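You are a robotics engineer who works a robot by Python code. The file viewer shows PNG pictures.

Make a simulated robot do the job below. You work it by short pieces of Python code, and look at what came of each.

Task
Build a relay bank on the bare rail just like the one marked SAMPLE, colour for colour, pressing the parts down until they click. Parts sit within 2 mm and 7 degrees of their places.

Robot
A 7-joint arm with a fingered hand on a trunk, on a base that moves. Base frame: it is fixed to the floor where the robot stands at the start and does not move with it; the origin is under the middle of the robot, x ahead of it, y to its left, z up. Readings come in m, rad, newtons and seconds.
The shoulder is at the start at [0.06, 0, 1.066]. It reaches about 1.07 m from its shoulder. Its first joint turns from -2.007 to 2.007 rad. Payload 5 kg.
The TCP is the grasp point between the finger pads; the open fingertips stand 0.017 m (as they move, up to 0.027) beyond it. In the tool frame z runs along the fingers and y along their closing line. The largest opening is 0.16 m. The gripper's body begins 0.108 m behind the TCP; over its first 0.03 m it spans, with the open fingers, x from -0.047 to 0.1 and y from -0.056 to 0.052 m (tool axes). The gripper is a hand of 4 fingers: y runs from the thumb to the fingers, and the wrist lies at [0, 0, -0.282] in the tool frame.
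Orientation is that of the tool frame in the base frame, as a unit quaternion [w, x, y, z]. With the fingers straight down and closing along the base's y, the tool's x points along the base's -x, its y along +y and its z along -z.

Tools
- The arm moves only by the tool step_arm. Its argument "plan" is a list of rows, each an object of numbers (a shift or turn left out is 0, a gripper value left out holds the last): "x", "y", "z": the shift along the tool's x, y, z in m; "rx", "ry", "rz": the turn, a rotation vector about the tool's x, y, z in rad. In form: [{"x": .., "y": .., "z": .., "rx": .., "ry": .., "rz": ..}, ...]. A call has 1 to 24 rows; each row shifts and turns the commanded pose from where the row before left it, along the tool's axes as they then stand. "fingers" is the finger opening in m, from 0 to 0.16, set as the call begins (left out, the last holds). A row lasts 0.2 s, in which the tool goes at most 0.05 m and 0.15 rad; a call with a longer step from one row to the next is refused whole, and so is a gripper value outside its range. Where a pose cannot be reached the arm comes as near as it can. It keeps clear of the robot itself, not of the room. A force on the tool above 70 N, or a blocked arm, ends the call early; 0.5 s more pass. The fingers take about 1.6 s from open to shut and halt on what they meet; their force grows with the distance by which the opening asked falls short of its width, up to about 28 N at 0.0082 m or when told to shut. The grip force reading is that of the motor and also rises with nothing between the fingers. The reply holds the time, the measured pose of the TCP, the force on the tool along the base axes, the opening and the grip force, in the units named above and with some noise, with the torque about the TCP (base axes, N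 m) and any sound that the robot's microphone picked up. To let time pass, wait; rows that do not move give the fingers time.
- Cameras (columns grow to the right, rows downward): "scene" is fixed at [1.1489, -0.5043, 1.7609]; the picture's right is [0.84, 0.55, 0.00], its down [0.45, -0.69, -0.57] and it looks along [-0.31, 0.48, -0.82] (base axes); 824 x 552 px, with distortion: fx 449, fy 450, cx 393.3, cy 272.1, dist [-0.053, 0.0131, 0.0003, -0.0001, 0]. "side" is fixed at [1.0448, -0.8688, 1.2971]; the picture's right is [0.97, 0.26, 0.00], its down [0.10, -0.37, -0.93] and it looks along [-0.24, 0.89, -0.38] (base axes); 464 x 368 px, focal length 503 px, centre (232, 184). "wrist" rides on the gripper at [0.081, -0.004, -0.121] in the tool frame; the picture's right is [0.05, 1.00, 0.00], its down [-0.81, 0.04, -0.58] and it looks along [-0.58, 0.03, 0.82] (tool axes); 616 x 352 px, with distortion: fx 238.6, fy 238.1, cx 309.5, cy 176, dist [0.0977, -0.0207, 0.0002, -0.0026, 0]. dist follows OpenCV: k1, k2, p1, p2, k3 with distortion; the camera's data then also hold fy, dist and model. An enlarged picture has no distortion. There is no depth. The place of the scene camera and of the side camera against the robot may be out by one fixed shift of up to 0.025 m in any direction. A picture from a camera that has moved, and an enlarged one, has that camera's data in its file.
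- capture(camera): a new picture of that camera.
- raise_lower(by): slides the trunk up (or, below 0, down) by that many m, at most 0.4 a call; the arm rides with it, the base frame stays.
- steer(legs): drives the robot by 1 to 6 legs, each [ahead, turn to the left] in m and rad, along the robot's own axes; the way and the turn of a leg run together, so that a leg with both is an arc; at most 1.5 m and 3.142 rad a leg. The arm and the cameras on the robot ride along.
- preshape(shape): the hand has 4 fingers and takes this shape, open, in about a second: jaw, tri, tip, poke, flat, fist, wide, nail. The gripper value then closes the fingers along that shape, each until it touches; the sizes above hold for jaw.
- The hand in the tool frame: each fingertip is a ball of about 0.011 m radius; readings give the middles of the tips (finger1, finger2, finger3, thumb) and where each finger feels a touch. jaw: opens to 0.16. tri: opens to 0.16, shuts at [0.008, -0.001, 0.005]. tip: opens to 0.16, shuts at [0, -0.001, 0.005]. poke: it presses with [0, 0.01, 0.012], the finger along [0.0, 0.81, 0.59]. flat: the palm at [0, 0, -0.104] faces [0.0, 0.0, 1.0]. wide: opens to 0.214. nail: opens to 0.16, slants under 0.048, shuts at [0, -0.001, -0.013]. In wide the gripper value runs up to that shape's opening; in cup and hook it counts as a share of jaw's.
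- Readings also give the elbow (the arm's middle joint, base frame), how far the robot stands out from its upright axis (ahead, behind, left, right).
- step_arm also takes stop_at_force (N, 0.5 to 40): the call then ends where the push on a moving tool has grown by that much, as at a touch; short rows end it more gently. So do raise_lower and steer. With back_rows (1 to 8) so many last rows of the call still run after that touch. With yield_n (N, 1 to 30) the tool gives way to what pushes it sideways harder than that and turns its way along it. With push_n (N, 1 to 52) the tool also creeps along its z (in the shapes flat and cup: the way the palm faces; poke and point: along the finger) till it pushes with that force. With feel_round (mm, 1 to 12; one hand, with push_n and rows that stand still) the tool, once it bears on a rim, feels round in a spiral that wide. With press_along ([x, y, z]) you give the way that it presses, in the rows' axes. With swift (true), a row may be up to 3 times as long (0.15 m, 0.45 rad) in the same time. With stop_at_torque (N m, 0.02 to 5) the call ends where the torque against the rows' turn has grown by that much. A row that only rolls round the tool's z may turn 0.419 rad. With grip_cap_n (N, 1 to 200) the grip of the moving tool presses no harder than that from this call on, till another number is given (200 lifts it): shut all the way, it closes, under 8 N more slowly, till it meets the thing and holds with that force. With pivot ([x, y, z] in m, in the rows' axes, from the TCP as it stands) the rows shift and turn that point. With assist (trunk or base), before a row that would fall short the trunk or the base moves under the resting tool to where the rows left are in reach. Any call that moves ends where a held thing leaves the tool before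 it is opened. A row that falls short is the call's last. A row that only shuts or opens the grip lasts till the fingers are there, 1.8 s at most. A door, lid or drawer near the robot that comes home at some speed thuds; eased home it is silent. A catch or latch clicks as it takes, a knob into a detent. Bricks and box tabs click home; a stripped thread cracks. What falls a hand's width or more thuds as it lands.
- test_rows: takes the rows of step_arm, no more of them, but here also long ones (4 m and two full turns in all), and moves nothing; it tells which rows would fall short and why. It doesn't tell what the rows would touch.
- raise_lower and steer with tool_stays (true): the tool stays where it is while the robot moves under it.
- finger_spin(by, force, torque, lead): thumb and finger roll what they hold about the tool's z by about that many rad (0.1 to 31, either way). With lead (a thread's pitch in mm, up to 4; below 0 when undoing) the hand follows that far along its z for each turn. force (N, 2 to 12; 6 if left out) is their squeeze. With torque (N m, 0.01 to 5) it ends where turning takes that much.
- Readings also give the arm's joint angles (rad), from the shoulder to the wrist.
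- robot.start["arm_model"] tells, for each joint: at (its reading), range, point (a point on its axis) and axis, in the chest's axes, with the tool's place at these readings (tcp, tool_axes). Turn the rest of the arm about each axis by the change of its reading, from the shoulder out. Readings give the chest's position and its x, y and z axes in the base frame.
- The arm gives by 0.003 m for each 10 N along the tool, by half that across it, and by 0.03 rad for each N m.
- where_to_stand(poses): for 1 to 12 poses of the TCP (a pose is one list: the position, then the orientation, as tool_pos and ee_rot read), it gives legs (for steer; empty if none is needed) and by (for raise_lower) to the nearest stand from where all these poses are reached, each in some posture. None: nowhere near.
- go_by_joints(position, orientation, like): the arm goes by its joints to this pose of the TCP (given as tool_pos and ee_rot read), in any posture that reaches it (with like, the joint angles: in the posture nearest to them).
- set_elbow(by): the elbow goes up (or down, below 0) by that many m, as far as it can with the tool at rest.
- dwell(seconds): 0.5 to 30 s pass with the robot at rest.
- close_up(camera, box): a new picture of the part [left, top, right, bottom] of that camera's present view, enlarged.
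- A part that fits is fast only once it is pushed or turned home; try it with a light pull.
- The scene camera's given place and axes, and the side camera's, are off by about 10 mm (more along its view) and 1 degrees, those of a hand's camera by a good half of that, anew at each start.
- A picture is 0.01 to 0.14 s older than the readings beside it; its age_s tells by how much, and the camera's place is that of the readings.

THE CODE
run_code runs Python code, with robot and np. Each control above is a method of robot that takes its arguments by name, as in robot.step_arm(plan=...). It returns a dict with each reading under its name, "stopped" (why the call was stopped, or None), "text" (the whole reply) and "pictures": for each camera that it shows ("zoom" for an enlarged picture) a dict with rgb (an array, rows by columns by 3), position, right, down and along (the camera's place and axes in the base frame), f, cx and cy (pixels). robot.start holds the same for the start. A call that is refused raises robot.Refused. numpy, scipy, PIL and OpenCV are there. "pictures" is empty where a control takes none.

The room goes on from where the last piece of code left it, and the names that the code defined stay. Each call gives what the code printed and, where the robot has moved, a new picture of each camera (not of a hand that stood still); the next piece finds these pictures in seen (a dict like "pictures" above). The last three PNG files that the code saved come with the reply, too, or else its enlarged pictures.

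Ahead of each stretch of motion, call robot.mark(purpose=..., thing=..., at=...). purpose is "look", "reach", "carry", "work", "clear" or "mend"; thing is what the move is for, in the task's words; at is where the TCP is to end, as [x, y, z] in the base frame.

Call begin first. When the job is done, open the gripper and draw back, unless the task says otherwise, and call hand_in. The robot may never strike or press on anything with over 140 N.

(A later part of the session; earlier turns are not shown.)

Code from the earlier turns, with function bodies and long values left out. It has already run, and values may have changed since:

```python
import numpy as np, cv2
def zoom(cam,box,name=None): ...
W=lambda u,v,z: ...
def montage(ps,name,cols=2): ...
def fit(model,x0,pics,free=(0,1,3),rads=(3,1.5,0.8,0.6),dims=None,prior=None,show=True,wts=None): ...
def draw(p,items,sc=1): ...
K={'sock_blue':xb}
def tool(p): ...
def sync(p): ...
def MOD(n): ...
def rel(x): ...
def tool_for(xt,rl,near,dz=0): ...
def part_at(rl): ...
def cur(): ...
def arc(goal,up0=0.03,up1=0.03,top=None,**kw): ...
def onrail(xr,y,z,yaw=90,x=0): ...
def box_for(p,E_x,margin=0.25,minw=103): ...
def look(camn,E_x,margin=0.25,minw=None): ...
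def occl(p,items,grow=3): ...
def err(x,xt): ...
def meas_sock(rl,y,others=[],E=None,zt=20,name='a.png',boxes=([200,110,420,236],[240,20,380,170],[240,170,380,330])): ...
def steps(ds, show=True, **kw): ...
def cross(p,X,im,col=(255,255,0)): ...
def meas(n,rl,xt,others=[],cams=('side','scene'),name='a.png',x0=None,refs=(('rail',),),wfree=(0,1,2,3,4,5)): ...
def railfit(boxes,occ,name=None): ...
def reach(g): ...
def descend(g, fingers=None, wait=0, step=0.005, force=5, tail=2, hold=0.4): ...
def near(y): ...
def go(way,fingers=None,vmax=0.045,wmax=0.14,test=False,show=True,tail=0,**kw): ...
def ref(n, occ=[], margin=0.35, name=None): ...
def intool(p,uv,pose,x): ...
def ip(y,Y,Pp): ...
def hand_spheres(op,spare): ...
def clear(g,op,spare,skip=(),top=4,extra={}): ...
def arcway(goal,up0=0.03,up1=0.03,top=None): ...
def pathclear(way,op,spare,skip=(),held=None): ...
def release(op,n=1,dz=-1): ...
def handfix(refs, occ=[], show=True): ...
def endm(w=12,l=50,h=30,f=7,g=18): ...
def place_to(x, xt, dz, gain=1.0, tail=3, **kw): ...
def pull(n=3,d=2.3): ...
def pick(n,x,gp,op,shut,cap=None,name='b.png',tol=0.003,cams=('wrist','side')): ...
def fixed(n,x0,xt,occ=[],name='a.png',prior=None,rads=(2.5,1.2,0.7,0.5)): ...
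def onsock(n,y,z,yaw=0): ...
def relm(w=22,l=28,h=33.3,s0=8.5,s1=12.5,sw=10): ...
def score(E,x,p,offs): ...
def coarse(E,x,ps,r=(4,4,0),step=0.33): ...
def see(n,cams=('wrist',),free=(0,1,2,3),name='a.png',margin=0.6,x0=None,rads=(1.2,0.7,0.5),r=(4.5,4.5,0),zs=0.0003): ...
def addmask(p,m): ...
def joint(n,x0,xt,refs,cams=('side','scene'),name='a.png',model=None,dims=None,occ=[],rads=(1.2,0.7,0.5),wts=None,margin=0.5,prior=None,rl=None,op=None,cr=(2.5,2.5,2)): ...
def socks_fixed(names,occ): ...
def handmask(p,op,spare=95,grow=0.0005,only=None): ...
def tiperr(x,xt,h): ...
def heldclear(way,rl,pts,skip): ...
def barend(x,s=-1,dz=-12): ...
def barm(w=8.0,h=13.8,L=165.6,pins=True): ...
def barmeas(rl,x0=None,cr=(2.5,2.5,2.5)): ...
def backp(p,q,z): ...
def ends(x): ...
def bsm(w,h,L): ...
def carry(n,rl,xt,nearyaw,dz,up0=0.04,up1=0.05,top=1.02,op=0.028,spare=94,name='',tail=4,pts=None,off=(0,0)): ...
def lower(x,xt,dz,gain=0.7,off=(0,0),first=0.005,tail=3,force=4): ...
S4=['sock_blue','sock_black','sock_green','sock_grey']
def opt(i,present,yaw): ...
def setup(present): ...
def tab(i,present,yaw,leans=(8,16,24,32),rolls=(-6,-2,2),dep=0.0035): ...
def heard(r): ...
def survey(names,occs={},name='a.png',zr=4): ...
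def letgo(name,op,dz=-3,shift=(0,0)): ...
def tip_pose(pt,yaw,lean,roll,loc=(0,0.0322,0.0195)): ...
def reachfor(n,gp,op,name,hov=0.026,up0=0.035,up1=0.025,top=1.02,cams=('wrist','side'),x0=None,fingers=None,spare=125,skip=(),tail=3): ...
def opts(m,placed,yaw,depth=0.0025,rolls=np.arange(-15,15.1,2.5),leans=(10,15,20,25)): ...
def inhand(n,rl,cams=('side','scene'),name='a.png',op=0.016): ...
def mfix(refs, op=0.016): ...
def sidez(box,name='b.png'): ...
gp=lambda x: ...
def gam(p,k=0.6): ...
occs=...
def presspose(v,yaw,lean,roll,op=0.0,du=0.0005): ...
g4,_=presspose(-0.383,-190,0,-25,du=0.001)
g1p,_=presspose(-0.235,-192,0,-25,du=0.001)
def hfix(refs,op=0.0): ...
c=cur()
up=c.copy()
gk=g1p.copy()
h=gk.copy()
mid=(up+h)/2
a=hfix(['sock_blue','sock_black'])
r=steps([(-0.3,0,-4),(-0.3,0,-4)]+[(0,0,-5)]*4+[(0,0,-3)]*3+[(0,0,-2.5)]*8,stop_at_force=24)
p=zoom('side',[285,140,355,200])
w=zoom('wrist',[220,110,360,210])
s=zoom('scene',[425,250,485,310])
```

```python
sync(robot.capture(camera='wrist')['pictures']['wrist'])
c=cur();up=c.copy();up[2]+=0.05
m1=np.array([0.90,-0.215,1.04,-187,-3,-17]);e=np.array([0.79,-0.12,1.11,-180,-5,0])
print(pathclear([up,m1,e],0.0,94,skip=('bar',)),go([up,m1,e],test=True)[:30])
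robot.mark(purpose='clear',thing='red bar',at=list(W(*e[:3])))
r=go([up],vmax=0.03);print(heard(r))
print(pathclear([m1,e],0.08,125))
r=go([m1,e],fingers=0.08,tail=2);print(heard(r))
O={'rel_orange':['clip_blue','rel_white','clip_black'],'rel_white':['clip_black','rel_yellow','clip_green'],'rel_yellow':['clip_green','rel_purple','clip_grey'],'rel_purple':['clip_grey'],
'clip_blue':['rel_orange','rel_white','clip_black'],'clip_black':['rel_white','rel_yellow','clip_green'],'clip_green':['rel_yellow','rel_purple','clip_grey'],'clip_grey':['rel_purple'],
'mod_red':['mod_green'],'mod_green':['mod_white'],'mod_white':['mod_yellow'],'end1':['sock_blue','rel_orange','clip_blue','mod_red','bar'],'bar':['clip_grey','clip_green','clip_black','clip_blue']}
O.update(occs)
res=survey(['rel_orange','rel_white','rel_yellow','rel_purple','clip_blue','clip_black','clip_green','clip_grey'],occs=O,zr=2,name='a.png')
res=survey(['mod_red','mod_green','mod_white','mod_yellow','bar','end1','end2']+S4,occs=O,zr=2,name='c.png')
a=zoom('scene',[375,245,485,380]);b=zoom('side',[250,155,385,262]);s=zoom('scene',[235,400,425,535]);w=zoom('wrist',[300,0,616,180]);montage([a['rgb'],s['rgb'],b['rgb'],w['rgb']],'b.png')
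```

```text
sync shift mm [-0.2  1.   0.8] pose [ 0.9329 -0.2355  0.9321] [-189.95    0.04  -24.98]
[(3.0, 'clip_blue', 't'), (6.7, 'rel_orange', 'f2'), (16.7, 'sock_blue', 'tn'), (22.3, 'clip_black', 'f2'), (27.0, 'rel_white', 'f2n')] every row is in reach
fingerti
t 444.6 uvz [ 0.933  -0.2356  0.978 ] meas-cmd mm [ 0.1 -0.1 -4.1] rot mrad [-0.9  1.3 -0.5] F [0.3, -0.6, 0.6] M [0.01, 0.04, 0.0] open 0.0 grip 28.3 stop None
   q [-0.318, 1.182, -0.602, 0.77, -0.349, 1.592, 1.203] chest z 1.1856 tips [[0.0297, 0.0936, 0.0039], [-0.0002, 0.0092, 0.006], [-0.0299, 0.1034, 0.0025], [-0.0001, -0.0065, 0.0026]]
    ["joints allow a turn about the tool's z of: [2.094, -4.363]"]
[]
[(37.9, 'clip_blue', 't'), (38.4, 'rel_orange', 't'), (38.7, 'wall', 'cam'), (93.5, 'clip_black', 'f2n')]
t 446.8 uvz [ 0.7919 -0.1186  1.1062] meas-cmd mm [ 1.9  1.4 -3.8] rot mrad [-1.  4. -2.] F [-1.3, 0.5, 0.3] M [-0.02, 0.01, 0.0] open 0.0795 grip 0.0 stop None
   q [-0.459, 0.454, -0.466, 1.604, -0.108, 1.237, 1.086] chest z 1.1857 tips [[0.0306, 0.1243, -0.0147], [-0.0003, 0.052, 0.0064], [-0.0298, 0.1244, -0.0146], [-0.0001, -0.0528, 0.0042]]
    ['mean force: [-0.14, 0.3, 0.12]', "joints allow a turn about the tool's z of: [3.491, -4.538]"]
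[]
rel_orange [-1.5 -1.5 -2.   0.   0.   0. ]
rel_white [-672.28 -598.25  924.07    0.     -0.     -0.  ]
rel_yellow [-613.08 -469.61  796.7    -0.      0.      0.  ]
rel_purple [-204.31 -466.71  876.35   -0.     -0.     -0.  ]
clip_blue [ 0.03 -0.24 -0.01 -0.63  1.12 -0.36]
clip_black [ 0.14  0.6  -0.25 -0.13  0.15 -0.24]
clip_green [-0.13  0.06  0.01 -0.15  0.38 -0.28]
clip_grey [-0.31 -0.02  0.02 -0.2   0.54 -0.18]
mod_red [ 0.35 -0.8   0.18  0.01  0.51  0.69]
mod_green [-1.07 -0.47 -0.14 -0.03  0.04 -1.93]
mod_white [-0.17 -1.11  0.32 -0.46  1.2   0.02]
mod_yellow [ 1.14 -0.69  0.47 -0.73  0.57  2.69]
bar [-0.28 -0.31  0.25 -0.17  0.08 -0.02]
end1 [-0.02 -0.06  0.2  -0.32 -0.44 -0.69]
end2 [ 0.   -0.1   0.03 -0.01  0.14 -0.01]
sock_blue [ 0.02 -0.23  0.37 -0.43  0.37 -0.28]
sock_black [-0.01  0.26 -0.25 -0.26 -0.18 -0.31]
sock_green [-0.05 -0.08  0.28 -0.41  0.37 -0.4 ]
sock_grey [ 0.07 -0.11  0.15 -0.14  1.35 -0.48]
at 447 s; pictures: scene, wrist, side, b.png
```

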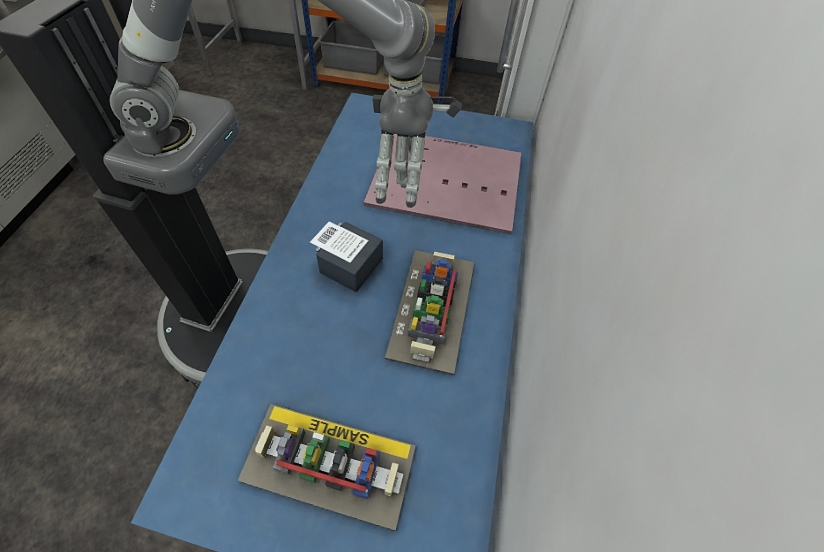

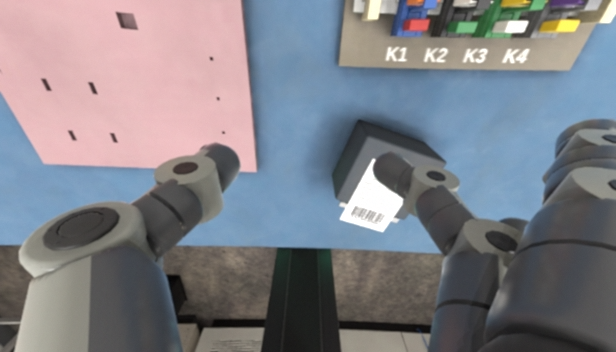

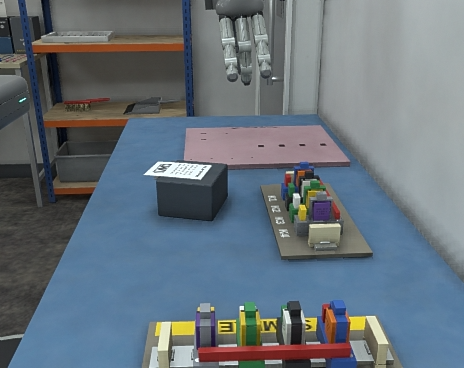

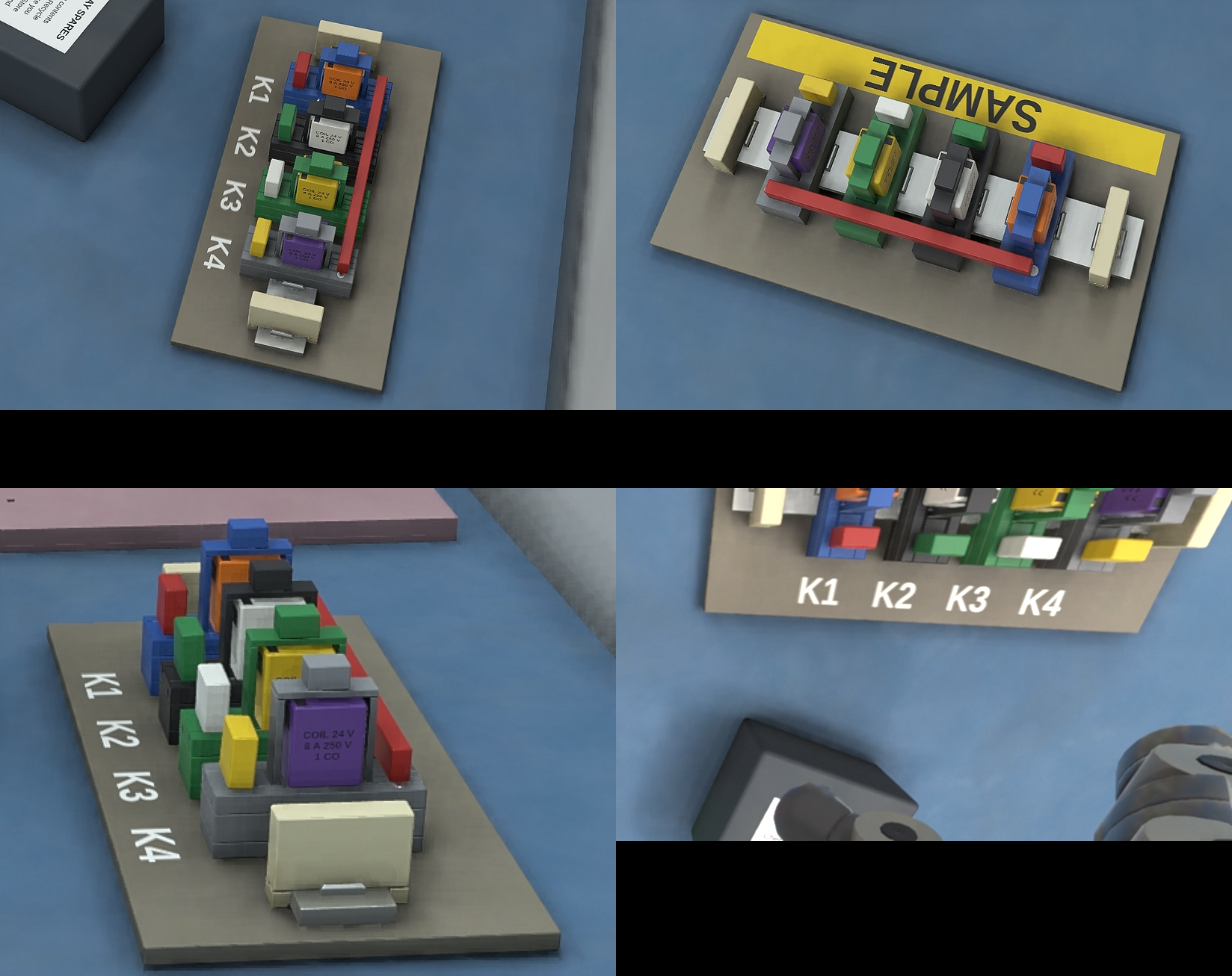

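```python
res=survey(['rel_orange','rel_white','rel_yellow','rel_purple'],occs={'rel_orange':['rel_white'],'rel_white':['rel_yellow'],'rel_yellow':['rel_purple']},zr=1.5,name='a.png')
q=[zoom('side',b) for b in ([294,200,322,224],[286,189,314,213],[278,170,310,202])]+[zoom('scene',[405,300,450,345])]
montage([gam(p,0.7) for p in q],'b.png')
```

```text
rel_orange [ 0.24 -1.23  1.42 -1.55 -0.36 -0.79]
rel_white [-0.02 -0.52  0.52 -1.81  0.33 -2.25]
rel_yellow [-0.4   2.49 -2.32  1.36 -3.18  0.85]
rel_purple [ 0.21  0.24 -0.39  0.08  0.13  0.1 ]
at 447 s; pictures: b.png
```

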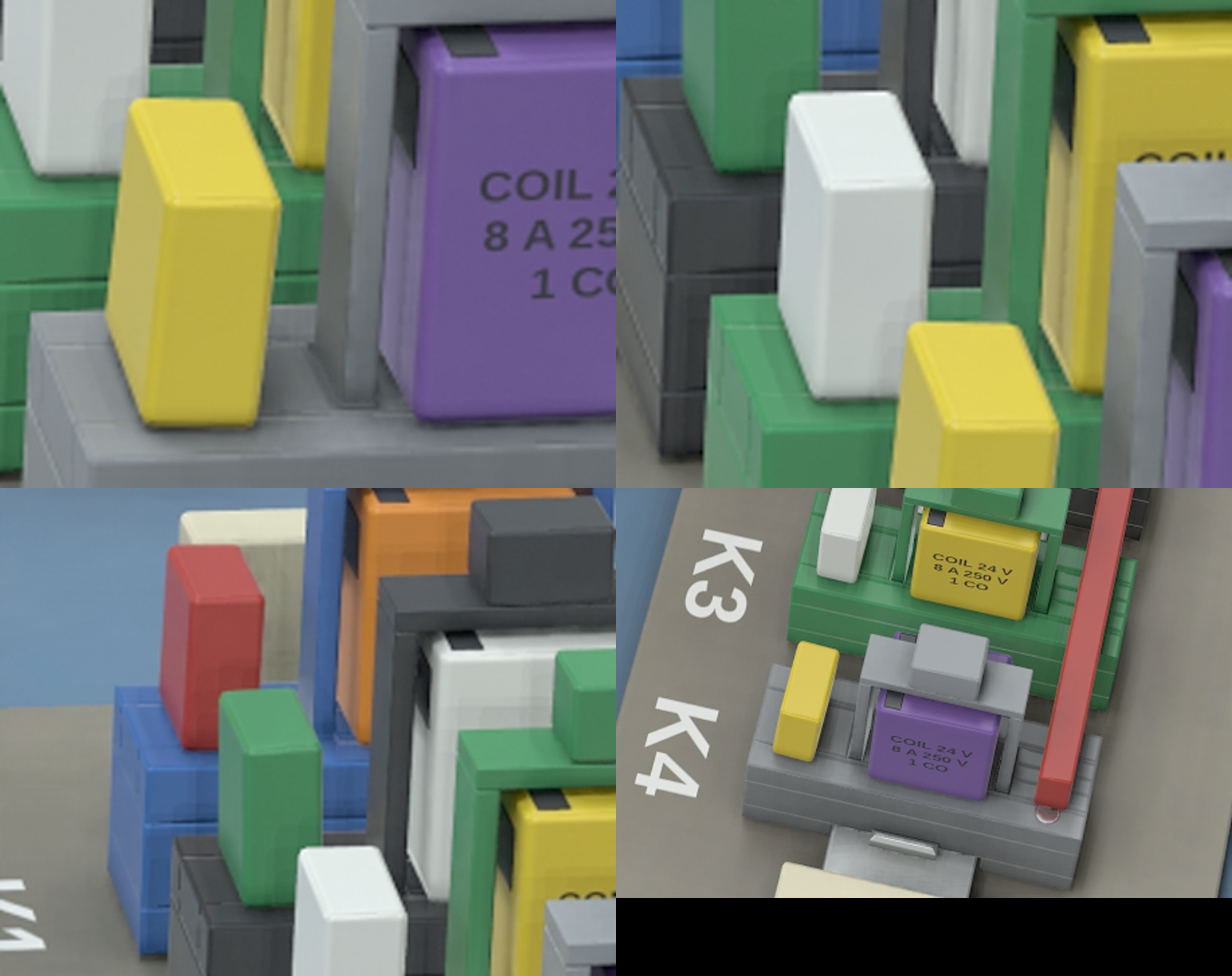

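```python
out=[]
for m in ['rel_orange','rel_white','rel_yellow','rel_purple']:
    E=MOD(m);k=K[m];p=look('scene',[(E,k)],0.1,minw=30)
    x=fit(E,k,[p],free=(2,),rads=(0.8,0.5),show=False);print(m,err(x,k));out.append(draw(p,[(E,k)]))
montage(out,'c.png')
```

```text
rel_orange [ 0.    0.   -0.55  0.    0.    0.  ]
rel_white [ 0.   0.  -0.1  0.   0.   0. ]
rel_yellow [ 0.    0.   -0.29  0.    0.    0.  ]
rel_purple [ 0.    0.   -0.01  0.    0.    0.  ]
at 447 s; pictures: c.png
```

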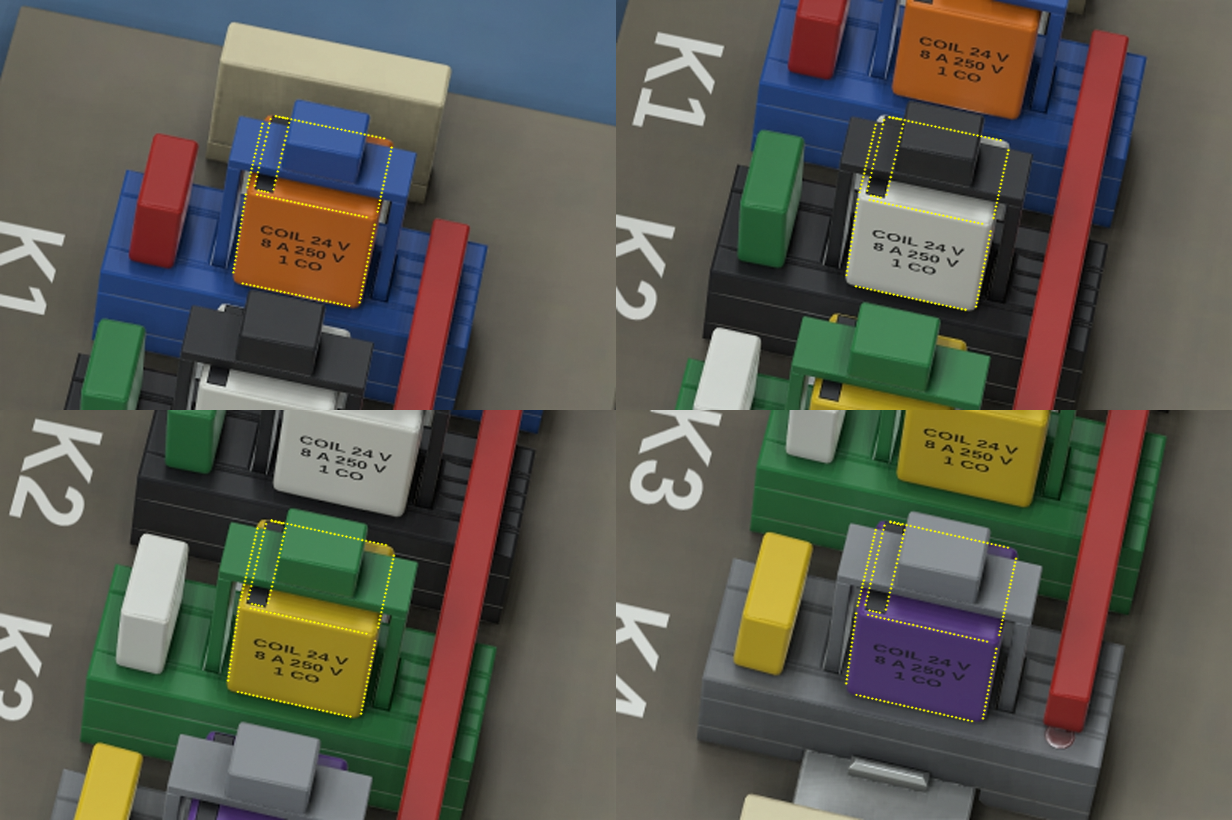

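Request:
hand_in()

```text
Handed in.
```

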